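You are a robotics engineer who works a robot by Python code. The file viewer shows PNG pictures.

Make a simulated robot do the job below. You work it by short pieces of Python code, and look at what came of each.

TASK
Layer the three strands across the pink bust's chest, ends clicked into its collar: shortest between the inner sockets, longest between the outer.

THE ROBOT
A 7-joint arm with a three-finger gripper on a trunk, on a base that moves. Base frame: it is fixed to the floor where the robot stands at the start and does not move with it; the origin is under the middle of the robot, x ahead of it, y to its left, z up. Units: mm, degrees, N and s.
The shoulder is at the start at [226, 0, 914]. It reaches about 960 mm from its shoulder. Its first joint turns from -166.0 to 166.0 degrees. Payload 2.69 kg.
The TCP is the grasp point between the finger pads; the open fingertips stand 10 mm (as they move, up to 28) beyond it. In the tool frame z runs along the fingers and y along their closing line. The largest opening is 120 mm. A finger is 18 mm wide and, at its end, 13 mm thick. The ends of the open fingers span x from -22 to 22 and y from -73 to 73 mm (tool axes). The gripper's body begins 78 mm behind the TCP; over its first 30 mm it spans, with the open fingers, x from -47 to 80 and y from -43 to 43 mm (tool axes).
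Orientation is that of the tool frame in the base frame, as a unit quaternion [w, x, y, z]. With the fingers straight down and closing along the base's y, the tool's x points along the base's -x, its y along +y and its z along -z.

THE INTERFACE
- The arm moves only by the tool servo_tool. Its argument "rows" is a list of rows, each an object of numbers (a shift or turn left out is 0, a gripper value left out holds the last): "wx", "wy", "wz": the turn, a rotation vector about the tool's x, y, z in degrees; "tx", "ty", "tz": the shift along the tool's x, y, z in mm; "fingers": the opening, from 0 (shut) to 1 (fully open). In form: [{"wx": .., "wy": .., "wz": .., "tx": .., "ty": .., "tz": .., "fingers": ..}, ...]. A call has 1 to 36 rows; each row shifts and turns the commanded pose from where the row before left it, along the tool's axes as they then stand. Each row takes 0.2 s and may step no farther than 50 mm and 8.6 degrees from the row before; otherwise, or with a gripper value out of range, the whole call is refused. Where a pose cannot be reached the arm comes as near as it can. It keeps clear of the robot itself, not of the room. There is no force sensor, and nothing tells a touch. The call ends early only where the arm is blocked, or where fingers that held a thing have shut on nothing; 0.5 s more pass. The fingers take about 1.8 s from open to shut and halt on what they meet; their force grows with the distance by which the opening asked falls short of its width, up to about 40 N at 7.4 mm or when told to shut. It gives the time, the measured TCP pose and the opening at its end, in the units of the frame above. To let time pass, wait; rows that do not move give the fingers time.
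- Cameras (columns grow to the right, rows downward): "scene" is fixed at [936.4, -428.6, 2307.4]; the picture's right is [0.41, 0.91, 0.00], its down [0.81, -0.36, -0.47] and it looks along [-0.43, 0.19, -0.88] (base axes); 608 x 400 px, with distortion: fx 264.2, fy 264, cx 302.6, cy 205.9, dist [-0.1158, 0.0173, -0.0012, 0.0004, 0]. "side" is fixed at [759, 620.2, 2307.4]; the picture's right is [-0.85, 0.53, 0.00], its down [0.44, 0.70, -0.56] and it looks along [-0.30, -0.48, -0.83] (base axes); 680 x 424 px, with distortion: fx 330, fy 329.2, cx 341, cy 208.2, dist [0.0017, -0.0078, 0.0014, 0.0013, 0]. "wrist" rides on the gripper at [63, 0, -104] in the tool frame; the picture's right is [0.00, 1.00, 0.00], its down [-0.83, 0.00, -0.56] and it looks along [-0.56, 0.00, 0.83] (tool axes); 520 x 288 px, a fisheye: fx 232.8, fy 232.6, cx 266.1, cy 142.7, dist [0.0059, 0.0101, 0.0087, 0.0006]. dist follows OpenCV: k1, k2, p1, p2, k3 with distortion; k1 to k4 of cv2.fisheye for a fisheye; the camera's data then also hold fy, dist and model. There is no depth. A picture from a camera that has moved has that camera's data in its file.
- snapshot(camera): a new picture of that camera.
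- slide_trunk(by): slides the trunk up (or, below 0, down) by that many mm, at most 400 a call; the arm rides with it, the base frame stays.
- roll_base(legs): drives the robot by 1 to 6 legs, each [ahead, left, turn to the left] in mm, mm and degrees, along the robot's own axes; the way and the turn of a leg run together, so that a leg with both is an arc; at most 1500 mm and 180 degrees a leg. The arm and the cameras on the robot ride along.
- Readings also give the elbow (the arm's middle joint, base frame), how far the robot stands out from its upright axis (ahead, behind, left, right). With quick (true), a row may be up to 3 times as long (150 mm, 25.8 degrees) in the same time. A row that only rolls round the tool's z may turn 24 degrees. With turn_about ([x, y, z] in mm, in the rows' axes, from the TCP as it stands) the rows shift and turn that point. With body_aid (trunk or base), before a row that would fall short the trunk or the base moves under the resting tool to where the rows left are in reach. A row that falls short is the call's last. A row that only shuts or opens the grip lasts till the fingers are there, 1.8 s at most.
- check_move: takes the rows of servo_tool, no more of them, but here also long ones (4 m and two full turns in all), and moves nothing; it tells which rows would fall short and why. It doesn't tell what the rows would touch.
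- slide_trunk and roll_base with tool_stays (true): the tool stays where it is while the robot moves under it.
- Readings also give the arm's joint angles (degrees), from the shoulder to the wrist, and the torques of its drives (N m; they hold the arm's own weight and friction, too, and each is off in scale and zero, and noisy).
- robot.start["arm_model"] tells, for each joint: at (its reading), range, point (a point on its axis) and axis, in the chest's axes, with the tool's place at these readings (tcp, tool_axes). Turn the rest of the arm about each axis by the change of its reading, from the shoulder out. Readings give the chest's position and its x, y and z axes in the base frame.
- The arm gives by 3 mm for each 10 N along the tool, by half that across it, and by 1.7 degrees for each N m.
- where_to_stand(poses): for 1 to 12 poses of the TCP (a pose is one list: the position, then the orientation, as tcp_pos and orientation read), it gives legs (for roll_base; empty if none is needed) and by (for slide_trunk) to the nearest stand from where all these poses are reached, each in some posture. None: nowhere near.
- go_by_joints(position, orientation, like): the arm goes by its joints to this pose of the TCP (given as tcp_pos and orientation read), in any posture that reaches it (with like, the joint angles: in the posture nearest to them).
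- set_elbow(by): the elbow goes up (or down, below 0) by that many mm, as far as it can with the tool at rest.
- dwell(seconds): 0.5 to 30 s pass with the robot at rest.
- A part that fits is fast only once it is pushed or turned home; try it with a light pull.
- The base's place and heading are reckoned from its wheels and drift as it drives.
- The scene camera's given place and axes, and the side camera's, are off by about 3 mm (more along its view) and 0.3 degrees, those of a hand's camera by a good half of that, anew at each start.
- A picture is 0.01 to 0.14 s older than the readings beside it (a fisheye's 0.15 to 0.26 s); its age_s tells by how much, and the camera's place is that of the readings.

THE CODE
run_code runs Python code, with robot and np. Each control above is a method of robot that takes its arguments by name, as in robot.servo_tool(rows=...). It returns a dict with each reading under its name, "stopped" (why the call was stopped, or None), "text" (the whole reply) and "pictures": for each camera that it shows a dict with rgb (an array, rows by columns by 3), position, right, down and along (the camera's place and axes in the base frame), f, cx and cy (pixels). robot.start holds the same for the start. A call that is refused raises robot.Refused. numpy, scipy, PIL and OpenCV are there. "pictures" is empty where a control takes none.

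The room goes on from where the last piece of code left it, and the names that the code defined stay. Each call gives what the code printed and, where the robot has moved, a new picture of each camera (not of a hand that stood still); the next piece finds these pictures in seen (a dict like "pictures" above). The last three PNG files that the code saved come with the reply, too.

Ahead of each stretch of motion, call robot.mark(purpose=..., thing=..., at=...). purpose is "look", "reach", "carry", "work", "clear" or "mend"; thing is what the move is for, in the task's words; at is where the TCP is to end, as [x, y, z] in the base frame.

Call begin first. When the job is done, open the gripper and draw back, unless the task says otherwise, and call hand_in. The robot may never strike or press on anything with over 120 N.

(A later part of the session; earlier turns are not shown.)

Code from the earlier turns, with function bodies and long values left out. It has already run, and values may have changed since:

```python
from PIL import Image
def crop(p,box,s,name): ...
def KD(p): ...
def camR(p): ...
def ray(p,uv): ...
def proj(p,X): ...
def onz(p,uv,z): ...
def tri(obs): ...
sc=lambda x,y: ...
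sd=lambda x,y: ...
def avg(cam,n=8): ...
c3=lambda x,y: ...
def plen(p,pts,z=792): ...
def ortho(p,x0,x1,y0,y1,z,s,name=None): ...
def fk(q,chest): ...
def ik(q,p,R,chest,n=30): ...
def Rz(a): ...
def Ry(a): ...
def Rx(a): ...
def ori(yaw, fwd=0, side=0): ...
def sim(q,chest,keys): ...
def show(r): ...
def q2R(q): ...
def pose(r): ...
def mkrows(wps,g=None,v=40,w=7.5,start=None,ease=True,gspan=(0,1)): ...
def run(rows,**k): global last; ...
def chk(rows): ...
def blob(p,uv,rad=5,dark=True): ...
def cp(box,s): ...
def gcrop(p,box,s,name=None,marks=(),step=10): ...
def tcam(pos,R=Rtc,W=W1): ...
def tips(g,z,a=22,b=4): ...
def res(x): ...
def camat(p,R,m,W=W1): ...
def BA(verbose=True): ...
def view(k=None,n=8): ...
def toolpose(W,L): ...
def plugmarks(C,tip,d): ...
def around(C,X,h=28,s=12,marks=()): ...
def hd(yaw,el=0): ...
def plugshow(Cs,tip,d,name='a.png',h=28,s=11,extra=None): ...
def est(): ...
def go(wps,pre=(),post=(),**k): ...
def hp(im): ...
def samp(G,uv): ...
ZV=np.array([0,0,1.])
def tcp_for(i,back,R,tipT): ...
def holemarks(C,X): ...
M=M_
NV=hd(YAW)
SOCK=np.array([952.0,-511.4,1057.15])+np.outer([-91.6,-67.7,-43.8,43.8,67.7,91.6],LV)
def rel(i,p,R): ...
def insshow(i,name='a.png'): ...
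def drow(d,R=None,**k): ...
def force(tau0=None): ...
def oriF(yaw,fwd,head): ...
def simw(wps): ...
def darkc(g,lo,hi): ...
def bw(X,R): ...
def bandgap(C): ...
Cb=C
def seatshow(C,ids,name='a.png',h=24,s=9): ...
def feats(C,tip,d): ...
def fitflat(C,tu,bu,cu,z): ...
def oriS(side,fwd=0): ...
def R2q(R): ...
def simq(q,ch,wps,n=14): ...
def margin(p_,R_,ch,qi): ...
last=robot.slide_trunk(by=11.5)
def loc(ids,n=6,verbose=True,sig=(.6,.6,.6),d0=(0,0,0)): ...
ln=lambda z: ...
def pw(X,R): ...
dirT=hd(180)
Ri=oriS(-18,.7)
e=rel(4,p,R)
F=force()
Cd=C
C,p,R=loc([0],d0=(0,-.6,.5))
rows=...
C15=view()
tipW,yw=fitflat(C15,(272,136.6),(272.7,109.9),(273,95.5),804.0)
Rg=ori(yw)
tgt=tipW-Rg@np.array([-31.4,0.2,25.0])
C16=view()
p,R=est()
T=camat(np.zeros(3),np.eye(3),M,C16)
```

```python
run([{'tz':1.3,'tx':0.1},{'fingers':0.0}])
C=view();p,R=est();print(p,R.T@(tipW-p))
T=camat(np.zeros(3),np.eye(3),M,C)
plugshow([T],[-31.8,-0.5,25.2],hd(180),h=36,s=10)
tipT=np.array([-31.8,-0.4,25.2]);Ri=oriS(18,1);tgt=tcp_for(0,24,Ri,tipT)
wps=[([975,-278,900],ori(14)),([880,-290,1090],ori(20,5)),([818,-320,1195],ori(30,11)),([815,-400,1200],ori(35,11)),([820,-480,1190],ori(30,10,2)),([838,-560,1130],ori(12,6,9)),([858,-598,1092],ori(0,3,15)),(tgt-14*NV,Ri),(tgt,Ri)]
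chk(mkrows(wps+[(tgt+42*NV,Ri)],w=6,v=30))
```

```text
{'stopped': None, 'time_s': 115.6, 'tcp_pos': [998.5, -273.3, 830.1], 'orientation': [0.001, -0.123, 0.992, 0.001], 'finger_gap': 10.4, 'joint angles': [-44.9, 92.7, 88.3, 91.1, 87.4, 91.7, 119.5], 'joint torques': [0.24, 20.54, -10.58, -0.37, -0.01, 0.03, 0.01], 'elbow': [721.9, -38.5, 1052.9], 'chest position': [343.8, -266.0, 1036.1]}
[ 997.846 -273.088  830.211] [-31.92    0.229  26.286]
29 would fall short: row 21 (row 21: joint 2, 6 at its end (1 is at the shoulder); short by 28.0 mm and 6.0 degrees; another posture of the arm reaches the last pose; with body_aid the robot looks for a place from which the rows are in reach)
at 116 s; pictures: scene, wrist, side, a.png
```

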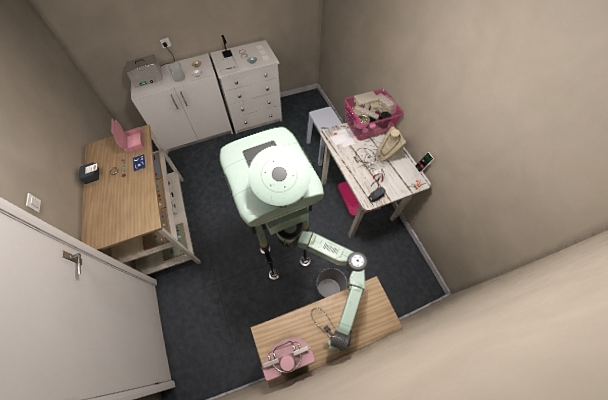

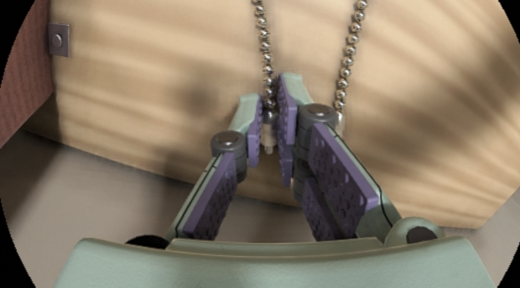

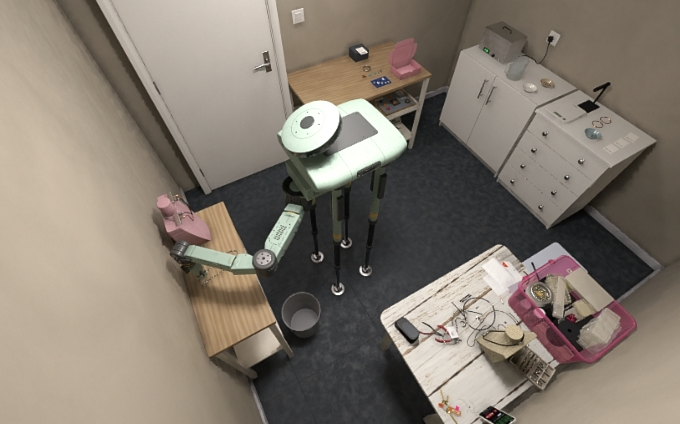

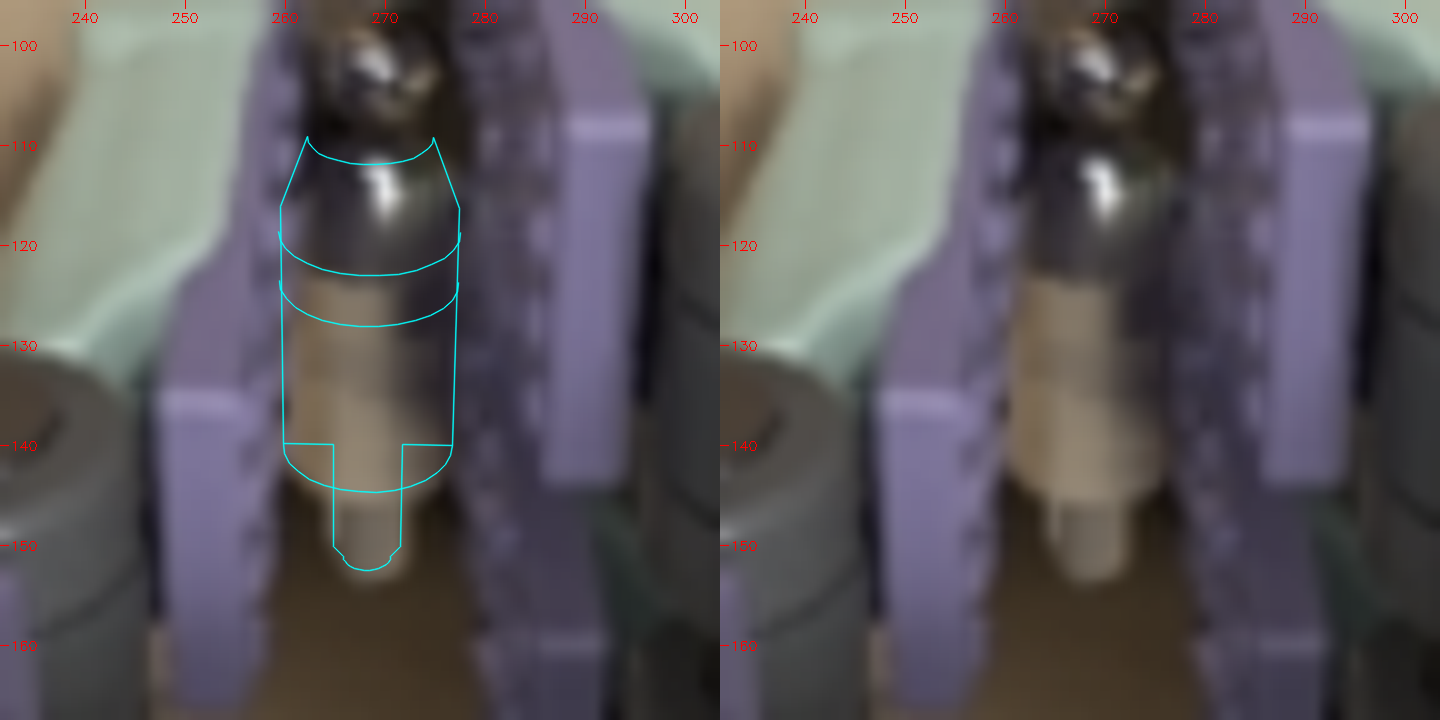

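```python
tipT=np.array([-32.7,-0.5,25.3]);tgt=tcp_for(0,24,Ri,tipT)
w1=[([975,-278,900],ori(14)),([880,-290,1090],ori(14,5)),([820,-320,1190],ori(12,12)),([815,-400,1195],ori(10,14)),([820,-480,1185],ori(8,14,1))]
w2=[([838,-560,1125],ori(4,9,6)),([858,-598,1090],ori(0,4,13)),(tgt-14*NV,Ri),(tgt,Ri)]
chk(mkrows(w1+w2+[(tgt+42*NV,Ri)],w=6,v=28))
robot.mark(purpose='carry',thing='longest strand to the right outer socket',at=[820,-480,1185])
go(w1,w=6,v=28)
C=view();D1=avg('side');S1=avg('scene')
Image.fromarray(np.hstack([gcrop(S1,(255,290,345,380),7),gcrop(D1,(160,195,250,285),7)])).save('a.png')
ortho(C,760,1000,-560,-240,804,3,'b.png');
```

```text
30 every row is in reach
{'stopped': None, 'time_s': 120.6, 'tcp_pos': [820.2, -479.9, 1185.6], 'orientation': [0.12, -0.068, 0.991, -0.002], 'finger_gap': 10.4, 'joint angles': [-26.6, 123.8, 58.0, 94.4, 65.1, 112.5, 91.6], 'joint torques': [0.96, 14.66, -7.19, -4.38, 0.43, 0.07, -0.07], 'elbow': [715.9, -163.3, 1251.1], 'chest position': [343.8, -266.0, 1035.6]}
at 121 s; pictures: scene, wrist, side, a.png, b.png
```

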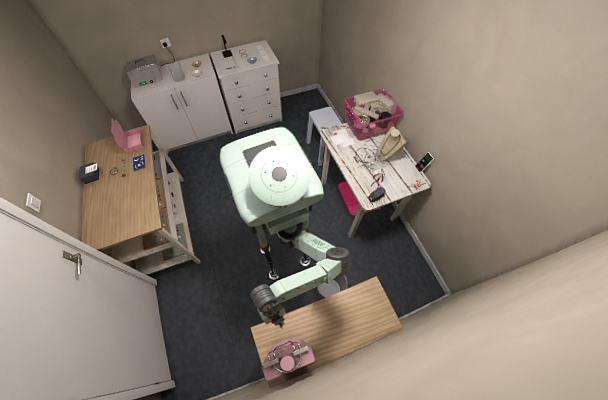

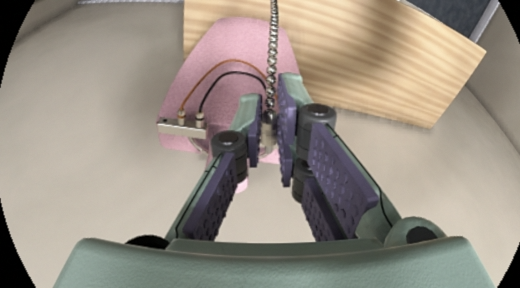

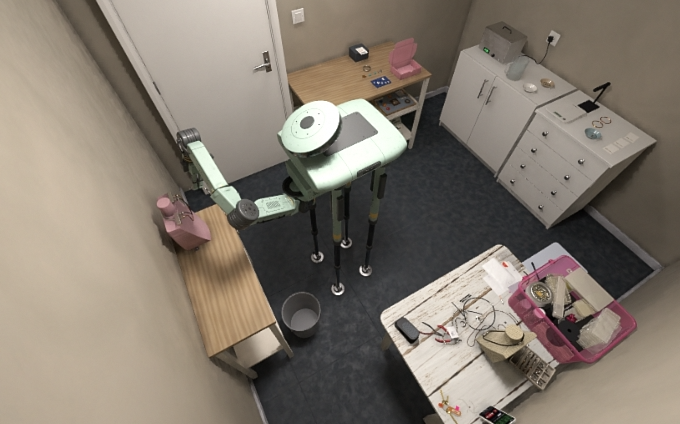

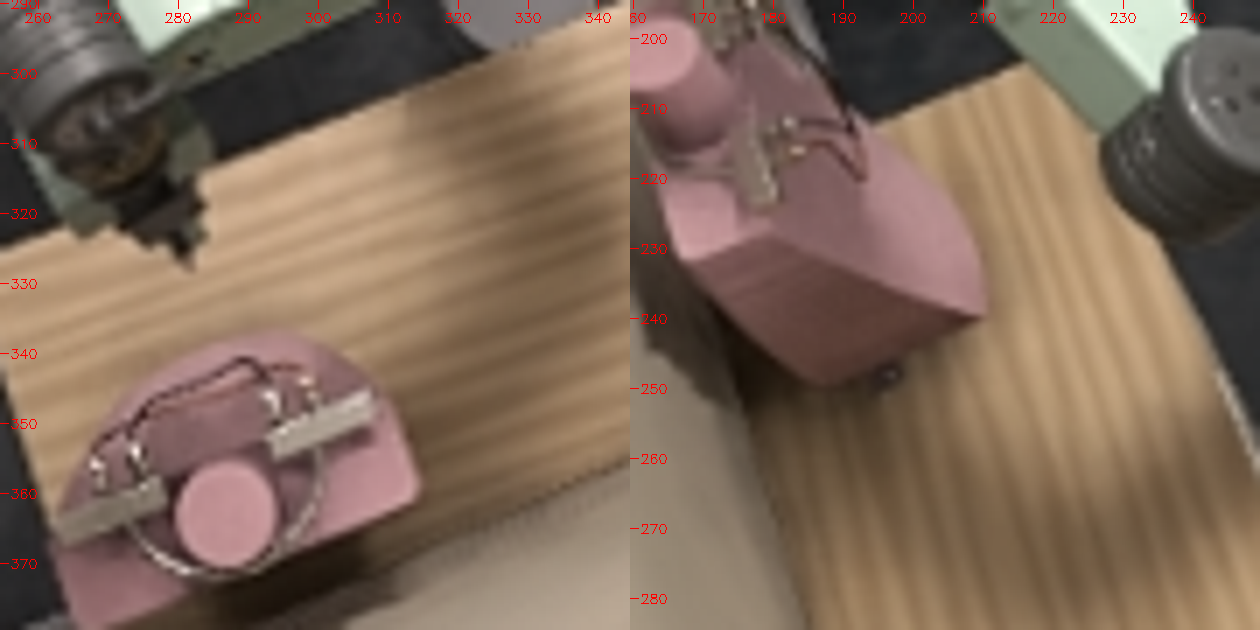

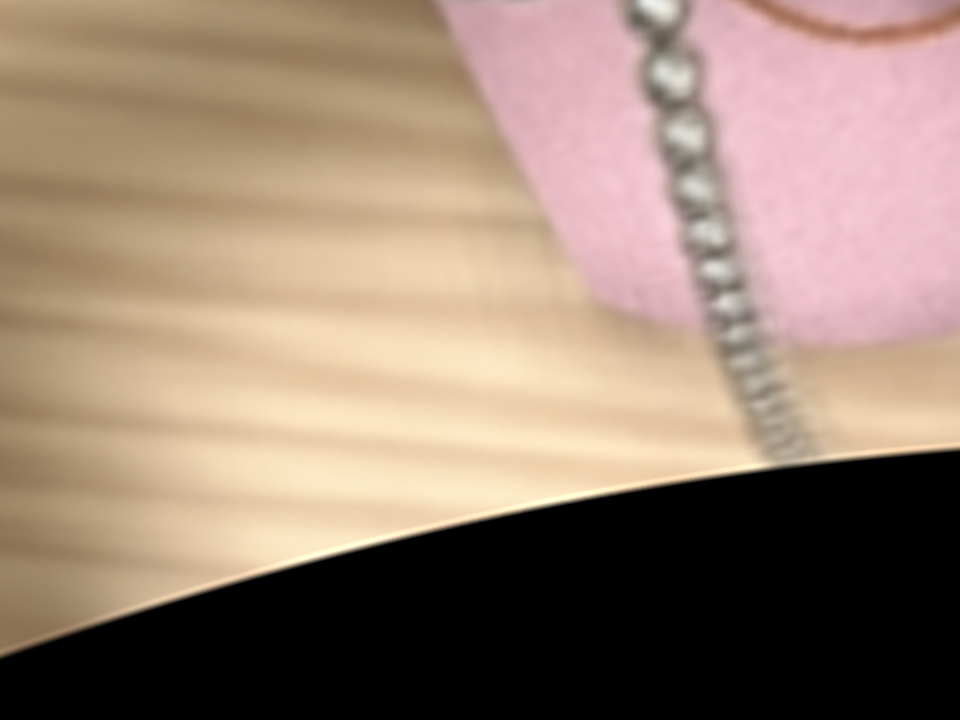

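```python
C=view(n=3);D1=avg('side',4);S1=avg('scene',4)
Image.fromarray(np.hstack([gcrop(S1,(250,280,320,350),10),gcrop(D1,(185,180,255,250),10)])).save('a.png')
gcrop(C,(200,0,340,170),6,'b.png');
```

```text
at 123 s; pictures: a.png, b.png
```

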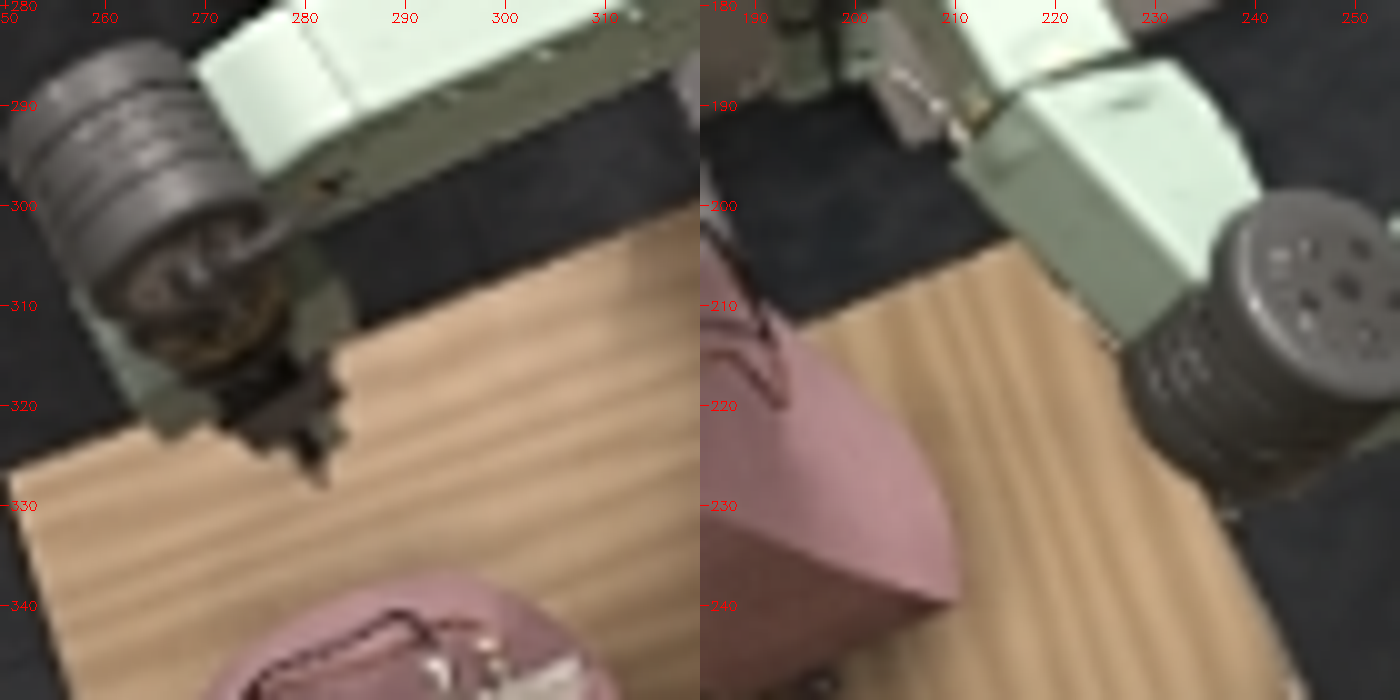

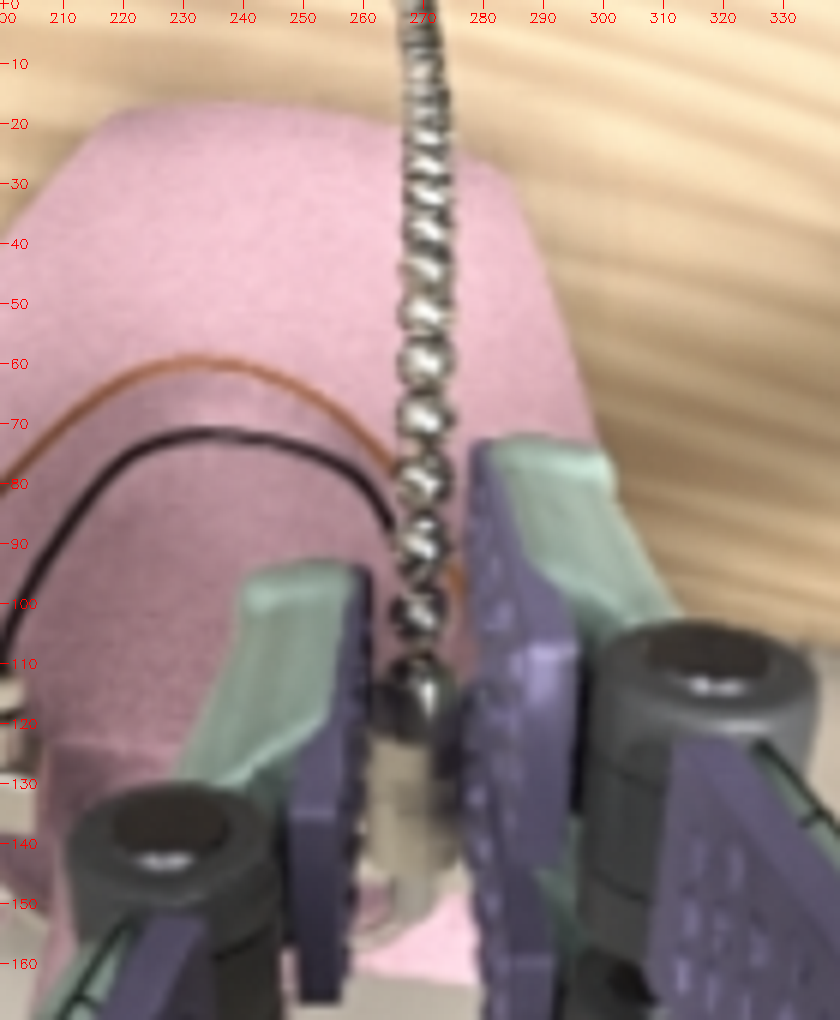

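```python
p,R=est();print(p+R@(tipT+[31,0,0]))
for uv in((203,186),(211,193),(226,214),(237.5,231)):
    d_=ray(D1,uv);print(uv,D1['position']+d_*(-492-D1['position'][1])/d_[1])
for zz,fw in((1260,22),(1275,25)):
    wa=[([828,-470,1235],ori(8,fw-3)),([848,-420,zz],ori(8,fw)),([855,-320,zz],ori(8,fw))]
    chk(mkrows(wa,w=6,v=20))
```

```text
[ 827.281 -479.995 1161.514]
(203, 186) [ 801.022 -492.    1135.466]
(211, 193) [ 785.065 -492.    1071.579]
(226, 214) [ 769.218 -492.     879.104]
(237.5, 231) [ 756.825 -492.     693.602]
12 would fall short: row 2, 3, 4 (row 2: joint 2, 6 at its end (1 is at the shoulder); short by 12.0 mm and 1.0 degrees; another posture of the arm reaches the last pose; with body_aid the robot looks for a place from which the rows are in reach)
12 would fall short: row 2, 3, 4, 5 (row 2: joint 2, 6 at its end (1 is at the shoulder); short by 9.0 mm and 1.0 degrees; another posture of the arm reaches the last pose; with body_aid the robot looks for a place from which the rows are in reach)
at 123 s; pictures: scene, wrist, side
```

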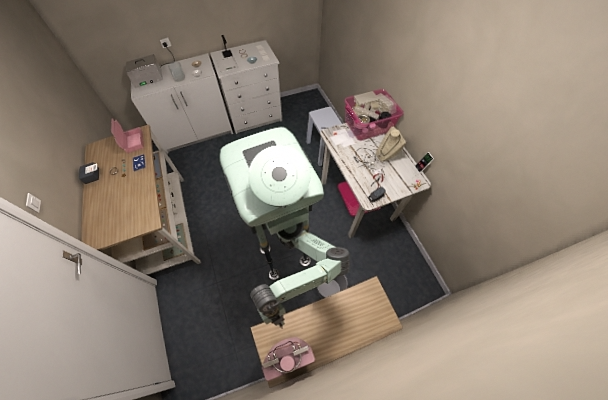

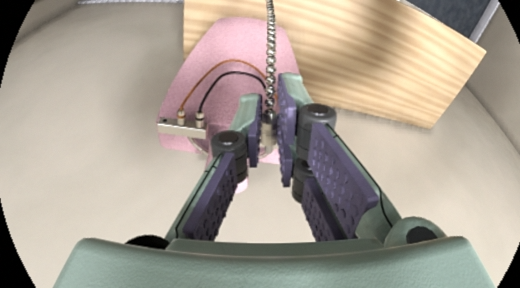

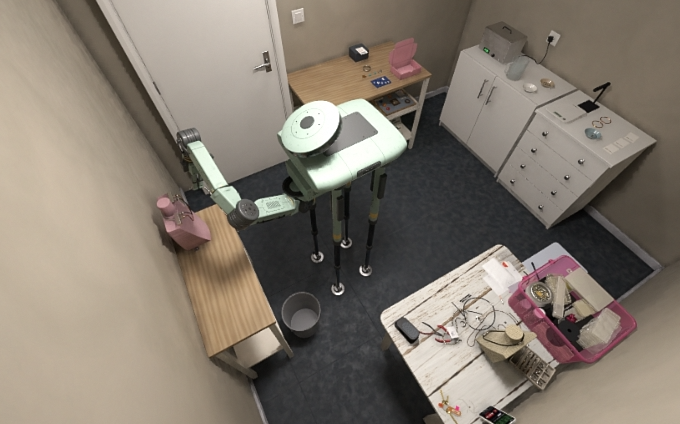

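```python
wa=[([815,-472,1205],ori(8,21)),([812,-450,1250],ori(6,28)),([816,-400,1294],ori(4,31)),([845,-345,1298],ori(2,30)),([864,-318,1296],ori(0,29))]
wb=[([868,-335,1270],ori(0,26)),([873,-420,1230],ori(0,22)),([878,-520,1160],ori(0,13,3)),([876,-588,1104],ori(-1,5,11)),(tgt-8*NV,Ri),(tgt,Ri)]
chk(mkrows(wa+wb+[(tgt+42*NV,Ri)],w=6,v=24));rows=mkrows(wa,w=4,v=15,start=est())
t_=robot.check_move(rows=rows)['text'];print(t_)
if t_.startswith('every'):
    robot.mark(purpose='mend',thing='longest strand, tail hanging over the table edge',at=[864,-318,1296])
    run(rows)
    D1=avg('side',1);S1=avg('scene',1)
    Image.fromarray(np.hstack([gcrop(S1,(265,280,355,370),7),gcrop(D1,(170,180,260,270),7)])).save('a.png')
```

```text
29 would fall short: row 3, 4, 5, 6 (row 3: joint 2, 6 at its end (1 is at the shoulder); short by 13.0 mm and 2.0 degrees; another posture of the arm reaches the last pose; with body_aid the robot looks for a place from which the rows are in reach)
would fall short: row 5, 6, 7, 8 (row 5: joint 2, 6 at its end (1 is at the shoulder); short by 17.0 mm and 2.0 degrees; another posture of the arm reaches the last pose; with body_aid the robot looks for a place from which the rows are in reach)
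at 123 s; pictures: scene, wrist, side
```

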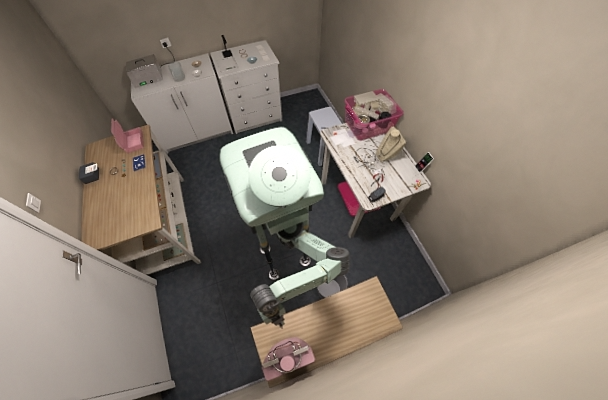

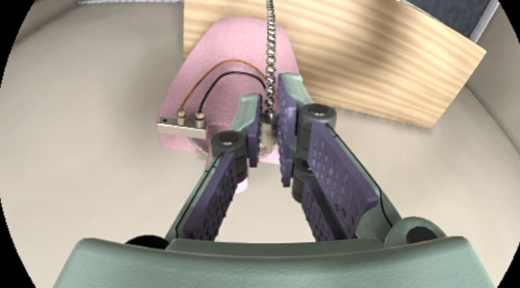

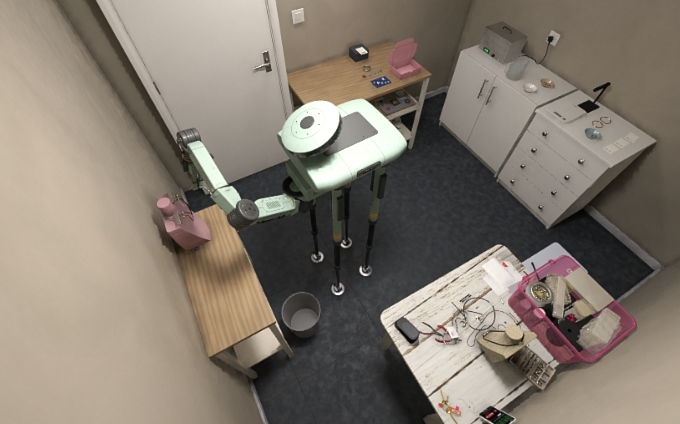

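```python
wa=[([816,-472,1205],ori(8,20,-4)),([814,-450,1250],ori(6,26,-10)),([818,-400,1294],ori(4,29,-13)),([846,-345,1298],ori(2,28,-11)),([865,-318,1296],ori(0,27,-9))]
wb=[([869,-335,1270],ori(0,24,-7)),([873,-420,1230],ori(0,20,-3)),([878,-520,1160],ori(0,13,3)),([876,-588,1104],ori(-1,5,11)),(tgt-8*NV,Ri),(tgt,Ri)]
chk(mkrows(wa+wb+[(tgt+42*NV,Ri)],w=6,v=24));rows=mkrows(wa,w=4,v=15,start=est())
t_=robot.check_move(rows=rows)['text'];print(t_)
if t_.startswith('every'):
    robot.mark(purpose='mend',thing='longest strand, tail hanging over the table edge',at=[865,-318,1296])
    run(rows)
    D1=avg('side',1);S1=avg('scene',1)
    Image.fromarray(np.hstack([gcrop(S1,(265,280,355,370),7),gcrop(D1,(170,180,260,270),7)])).save('a.png')
```

```text
29 every row is in reach
every row is in reach
{'stopped': None, 'time_s': 126.9, 'tcp_pos': [864.9, -317.6, 1297.4], 'orientation': [0.233, -0.017, 0.969, -0.075], 'finger_gap': 10.4, 'joint angles': [-48.6, 120.2, 38.9, 88.7, 73.3, 113.9, 120.2], 'joint torques': [-0.14, 13.88, -6.42, -3.23, 0.43, -0.73, -0.03], 'elbow': [661.7, -55.4, 1242.3], 'chest position': [343.8, -266.1, 1035.6]}
at 127 s; pictures: scene, wrist, side, a.png
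```

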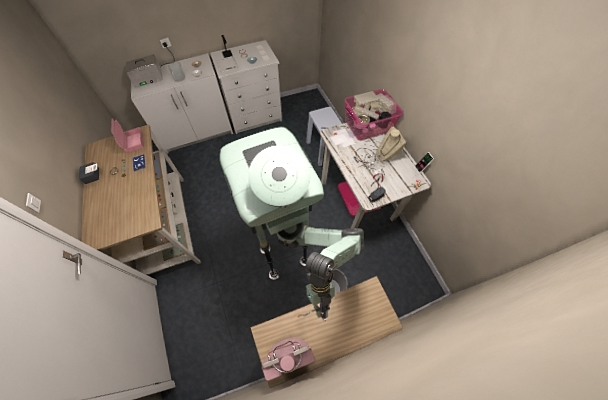

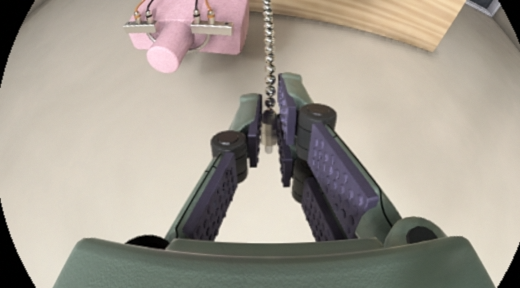

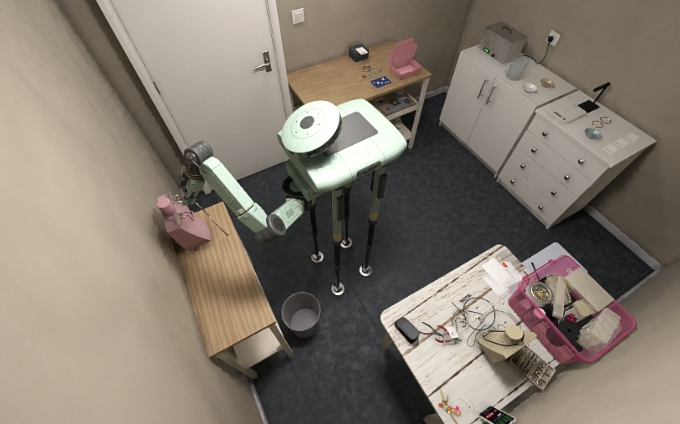

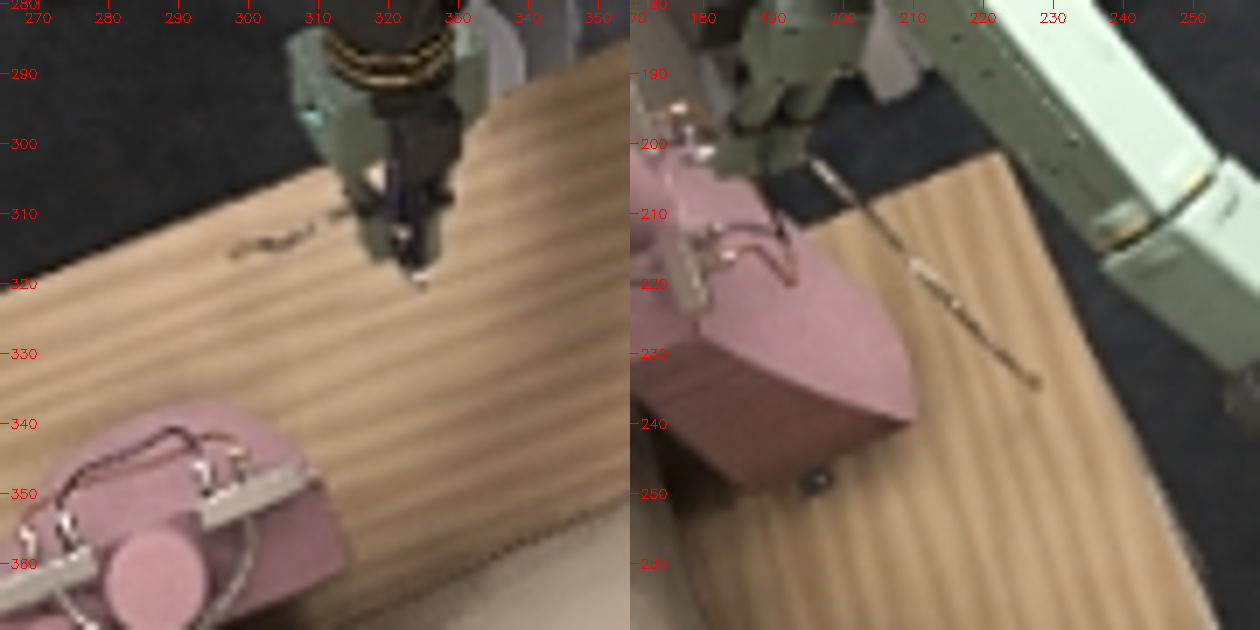

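```python
import time
print(tri([(S1,(297.5,316)),(D1,(228,235))]))
ims=[]
for i in range(12):
    t0=time.time();s_=robot.snapshot(camera='side')['pictures']['side'];ims.append(gcrop(s_,(185,190,265,290),4,step=20));time.sleep(.1)
Image.fromarray(np.vstack([np.hstack(ims[i:i+4]) for i in(0,4,8)])).save('a.png')
```

```text
(array([ 807.328, -400.478,  831.402]), [array([0., 0.]), array([ 0., -0.])])
at 131 s; pictures: a.png
```

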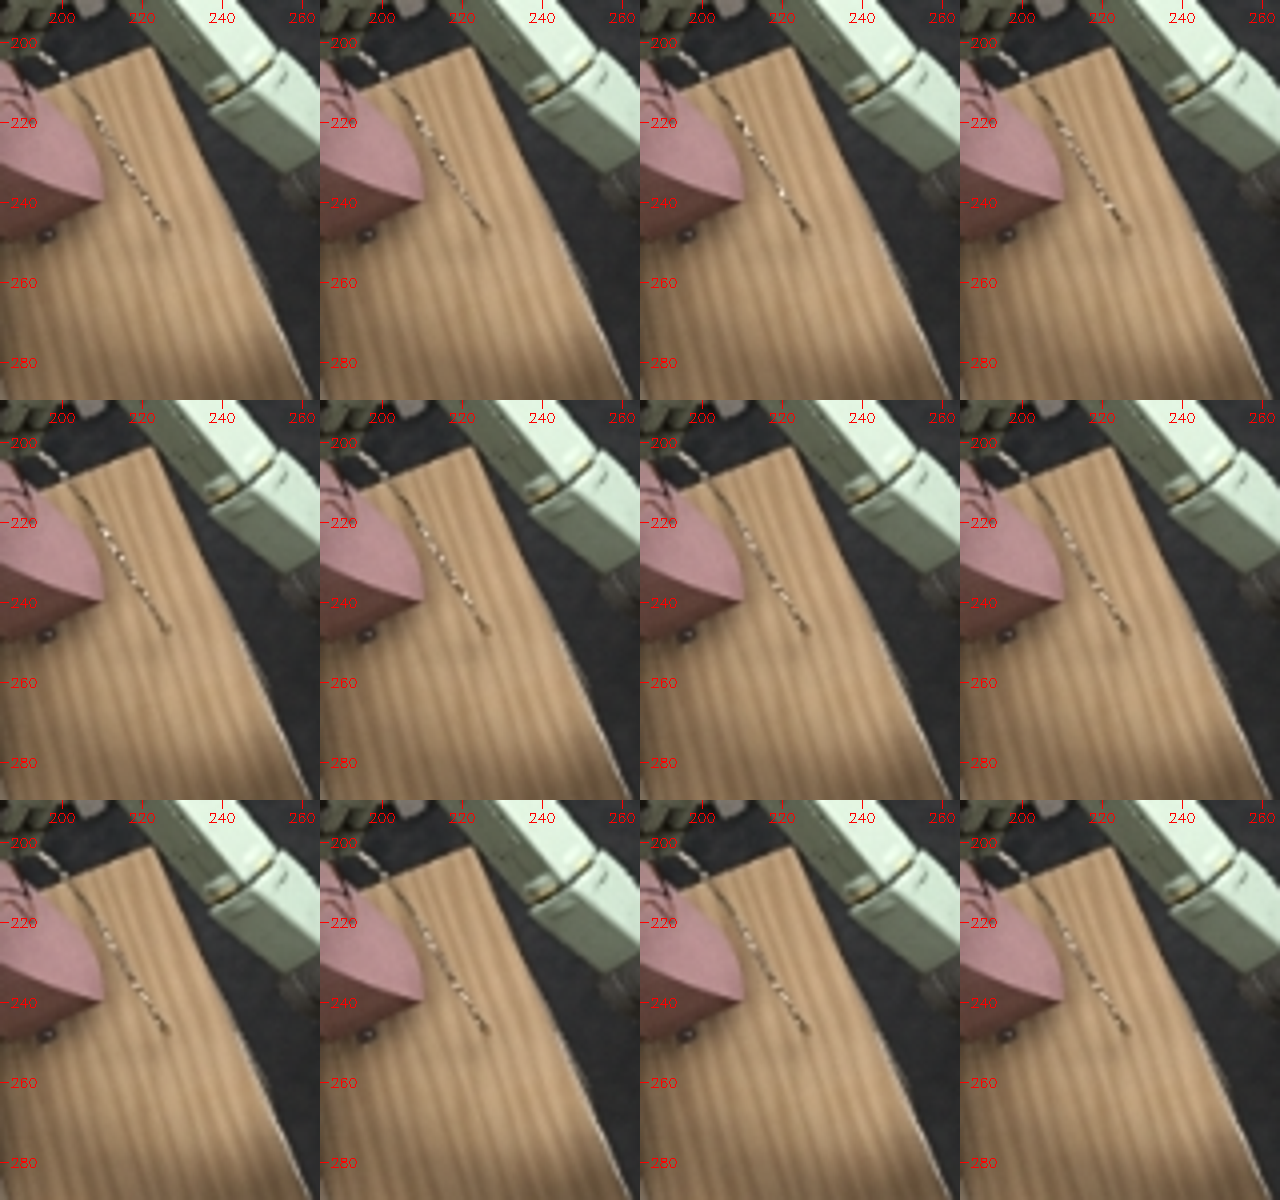

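```python
D1=avg('side',4);S1=avg('scene',4)
Image.fromarray(np.hstack([gcrop(S1,(285,290,335,340),12),gcrop(D1,(200,220,250,270),12)])).save('a.png')
p,R=est();print(p+R@(tipT+[31,0,0]))
for yy in(-325,-330,-335):
    d_=ray(D1,(226.8,247.8));print(D1['position']+d_*(yy-D1['position'][1])/d_[1])
```

```text
[ 878.296 -321.199 1275.52 ]
[ 838.641 -325.     844.625]
[ 839.062 -330.     836.887]
[ 839.484 -335.     829.149]
at 131 s; pictures: a.png
```

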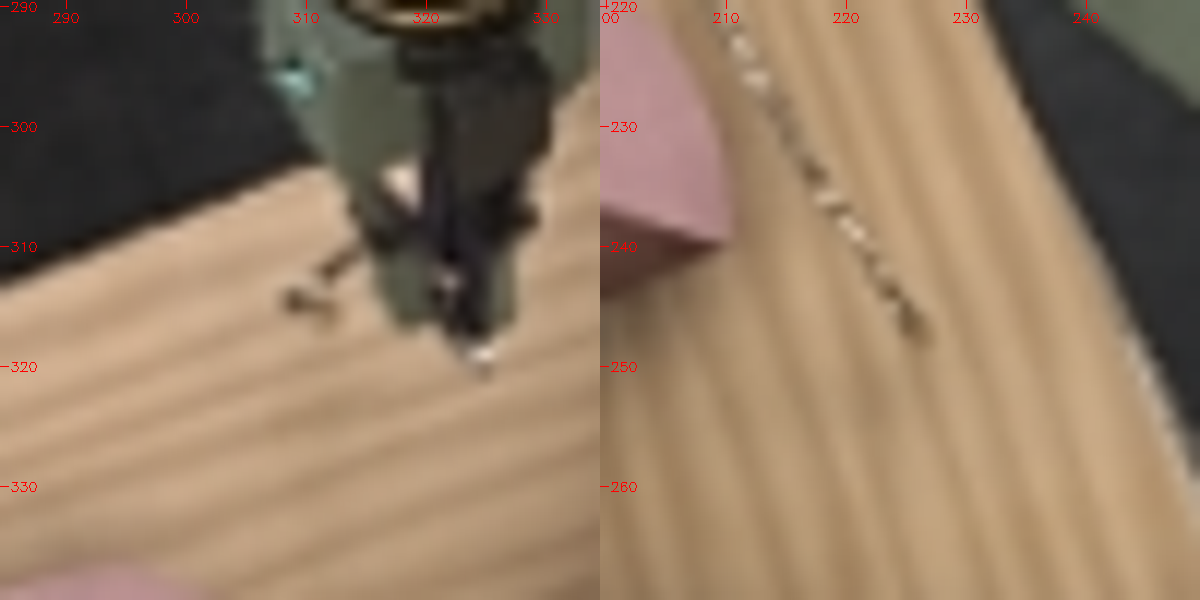

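```python
print(tri([(S1,(312,316)),(D1,(226.8,247.8))]))
tg=tgt-1.0*ZV
wb=[([868,-320,1265],ori(0,24,-7)),([870,-342,1244],ori(0,22,-6)),([874,-410,1226],ori(0,20,-3)),([879,-500,1178],ori(0,15,1)),([880,-578,1115],ori(-1,6,10)),(tg-8*NV,Ri),(tg,Ri)]
rows=mkrows(wb,w=5,v=19,start=est());t_=robot.check_move(rows=rows)['text'];print(len(rows),t_)
if t_.startswith('every'):
    robot.mark(purpose='carry',thing='longest strand to the right outer socket',at=tg.tolist())
    run(rows);tau0=np.array(last['joint torques'])
    C,p,R=loc([0,5]);e=rel(0,p,R);print(e)
    gcrop(C,(180,90,480,250),5,'b.png',sum([holemarks(C,s_) for s_ in SOCK],[])+plugmarks(C,p+R@tipT,R@dirT))
    D1=avg('side',3);S1=avg('scene',3)
    Image.fromarray(np.hstack([gcrop(S1,(255,290,345,380),7),gcrop(D1,(170,180,260,270),7)])).save('a.png')
```

```text
(array([ 838.907, -330.942,  835.503]), [array([0., 0.]), array([ 0., -0.])])
22 every row is in reach
{'stopped': None, 'time_s': 135.7, 'tcp_pos': [889.8, -608.1, 1078.6], 'orientation': [0.013, 0.028, 0.987, 0.157], 'finger_gap': 10.4, 'joint angles': [10.7, 123.0, 99.1, 60.1, 65.4, 115.1, 115.0], 'joint torques': [-0.14, 22.47, -6.76, -4.35, 0.32, 0.52, -0.01], 'elbow': [737.9, -356.6, 1224.8], 'chest position': [343.8, -266.2, 1036.2]}
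loc d [0.369 0.09  0.849] res px [ 0.   0.2 -0.  -0.2]
[-23.469  -1.4    -1.169]
at 136 s; pictures: scene, wrist, side, b.png, a.png
```

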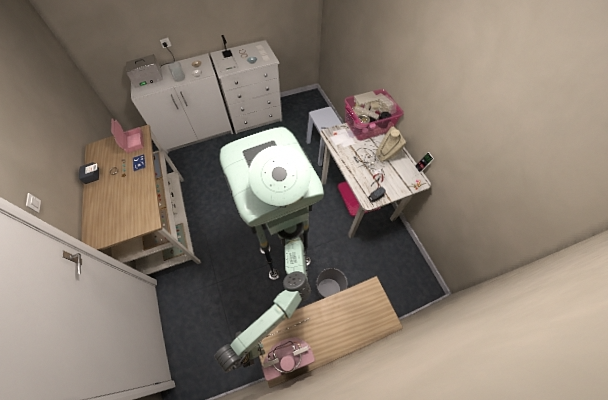

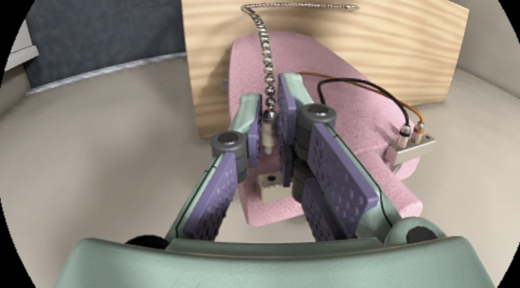

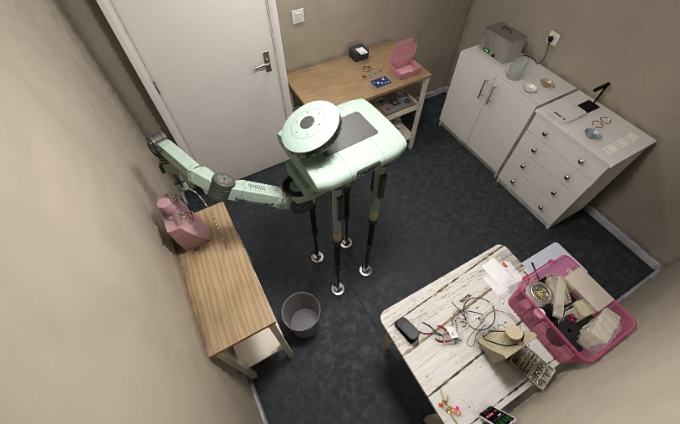

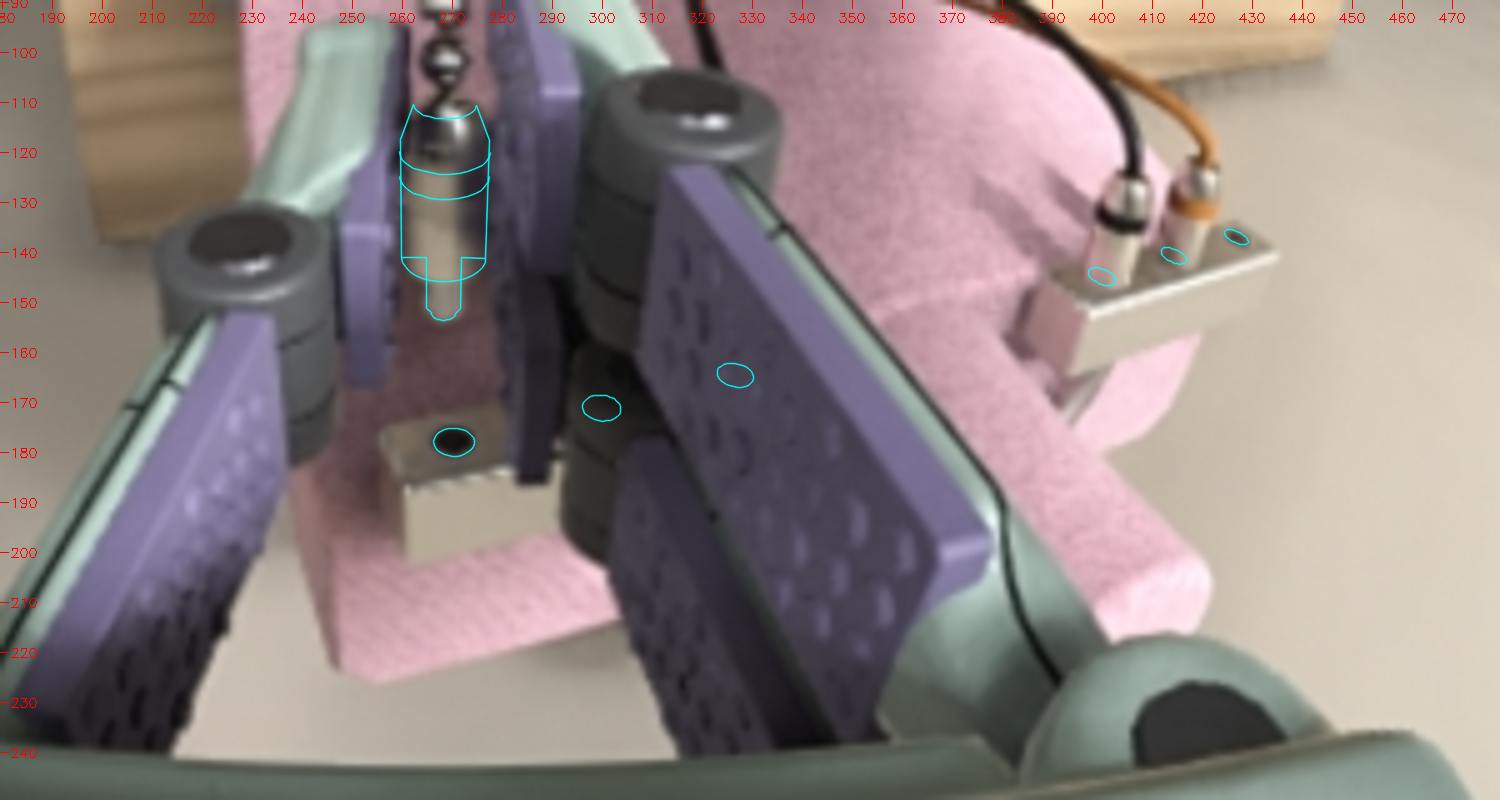

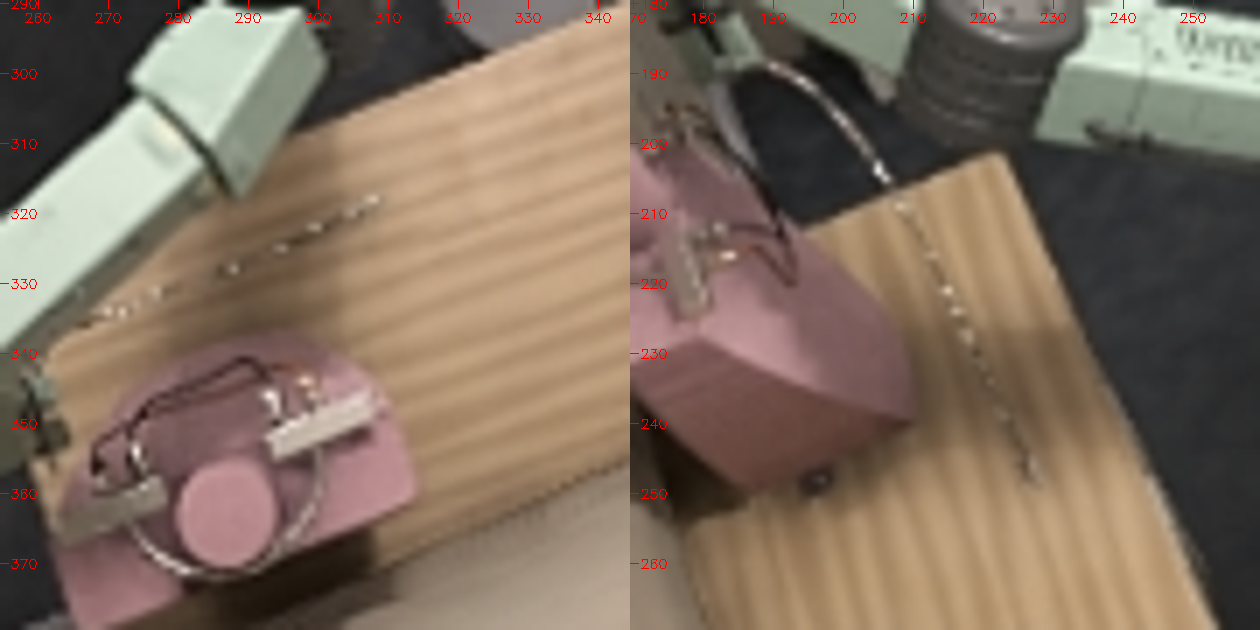

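```python
Ce=C
run([drow([3,.7,1.1]),drow([5,.2,.2]),drow([6,0,0]),drow([4,0,0])])
C,p,R=loc([0,5],d0=(0,0,.6));e=rel(0,p,R);print(e,force());insshow(0)
```

```text
{'stopped': None, 'time_s': 137.1, 'tcp_pos': [907.0, -607.7, 1081.6], 'orientation': [0.013, 0.028, 0.987, 0.157], 'finger_gap': 10.4, 'joint angles': [12.8, 123.0, 102.2, 55.0, 65.9, 115.2, 119.1], 'joint torques': [-0.17, 22.48, -6.92, -4.43, 0.31, 0.44, -0.05], 'elbow': [733.5, -367.9, 1226.2], 'chest position': [343.8, -266.0, 1035.7]}
loc d [ 0.603 -1.138  0.047] res px [ 0.   0.1 -0.2 -0.1]
[-6.236 -0.779  0.421] [ 0.1 -0.3  0.2]
at 137 s; pictures: scene, wrist, side, a.png
```

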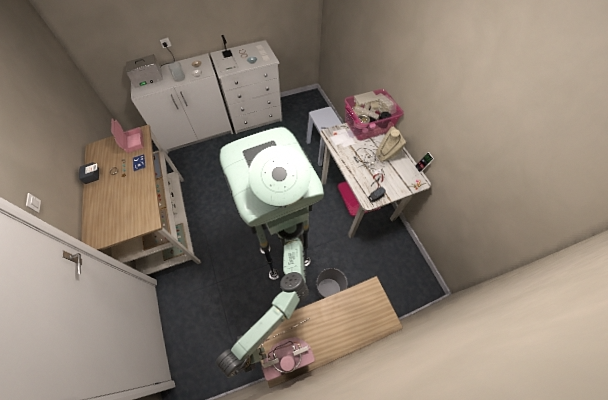

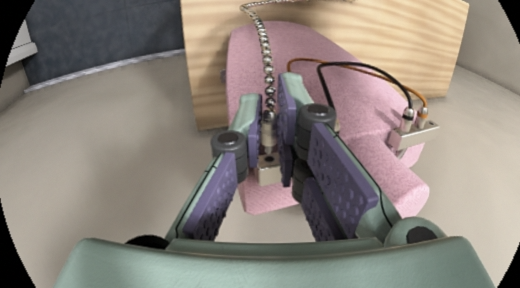

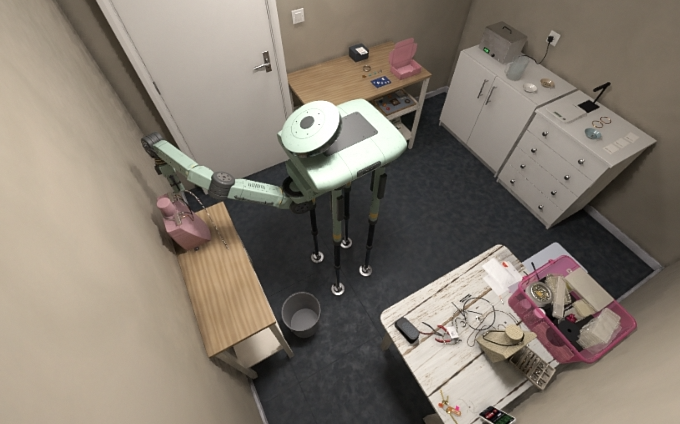

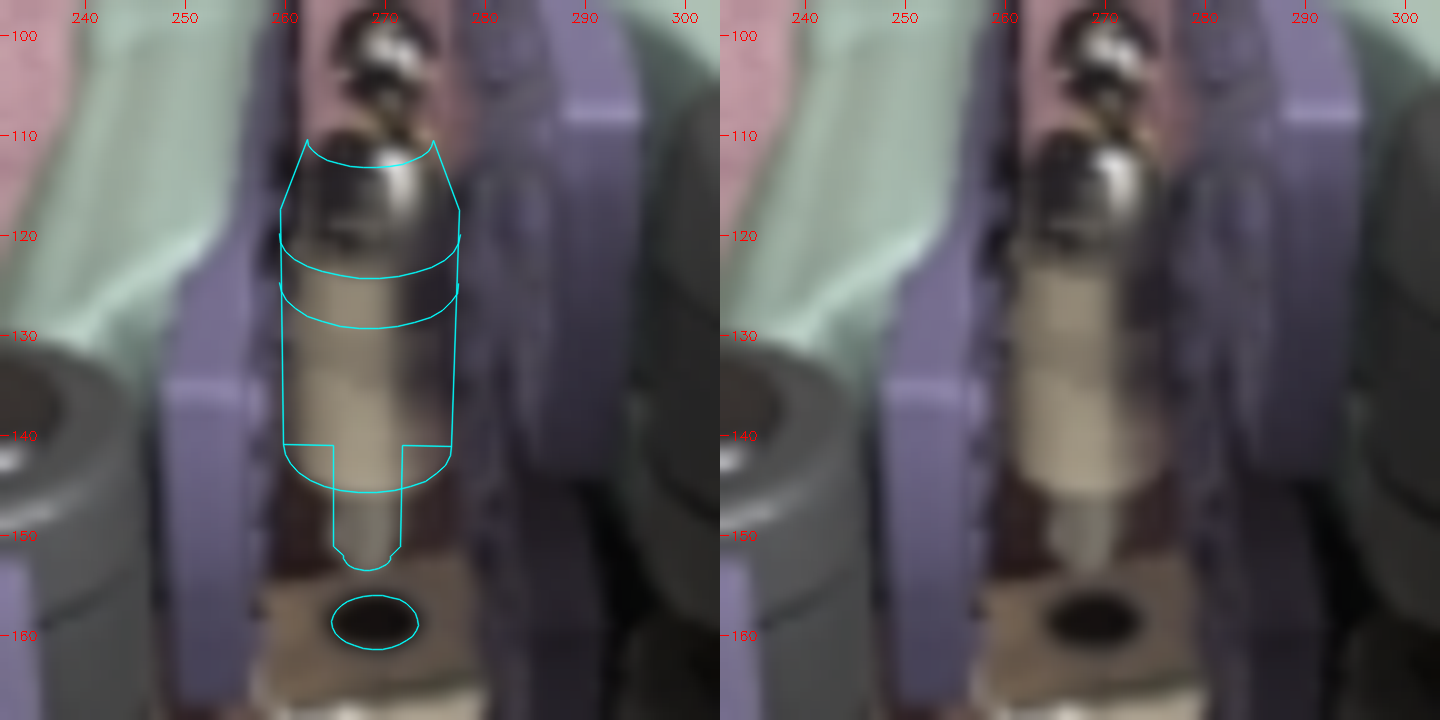

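```python
tau0=(tau0+np.array(last['joint torques']))/2;tipT=np.array([-32.7,-0.6,24.8])
robot.mark(purpose='work',thing='longest strand into the right outer socket',at=tcp_for(0,-9,Ri,tipT).tolist())
run([drow([2.6,.7,-.5]),drow([2.4,0,0])])
C,p,R=loc([5],d0=(0.3,-.5,.5));e=rel(0,p,R);print(e,force());insshow(0)
```

```text
{'stopped': None, 'time_s': 137.8, 'tcp_pos': [911.7, -607.6, 1080.0], 'orientation': [0.013, 0.027, 0.987, 0.156], 'finger_gap': 10.4, 'joint angles': [13.0, 122.7, 102.4, 54.1, 66.3, 115.2, 119.8], 'joint torques': [-0.13, 23.75, -6.36, -4.54, 0.34, 0.59, 0.08], 'elbow': [737.4, -370.5, 1223.7], 'chest position': [343.8, -266.0, 1035.7]}
loc d [-0.26  -0.558 -0.331] res px [-0.1 -0.1]
[-2.738 -0.032 -0.411] [-0.1  0.2  0.6]
at 138 s; pictures: scene, wrist, side, a.png
```

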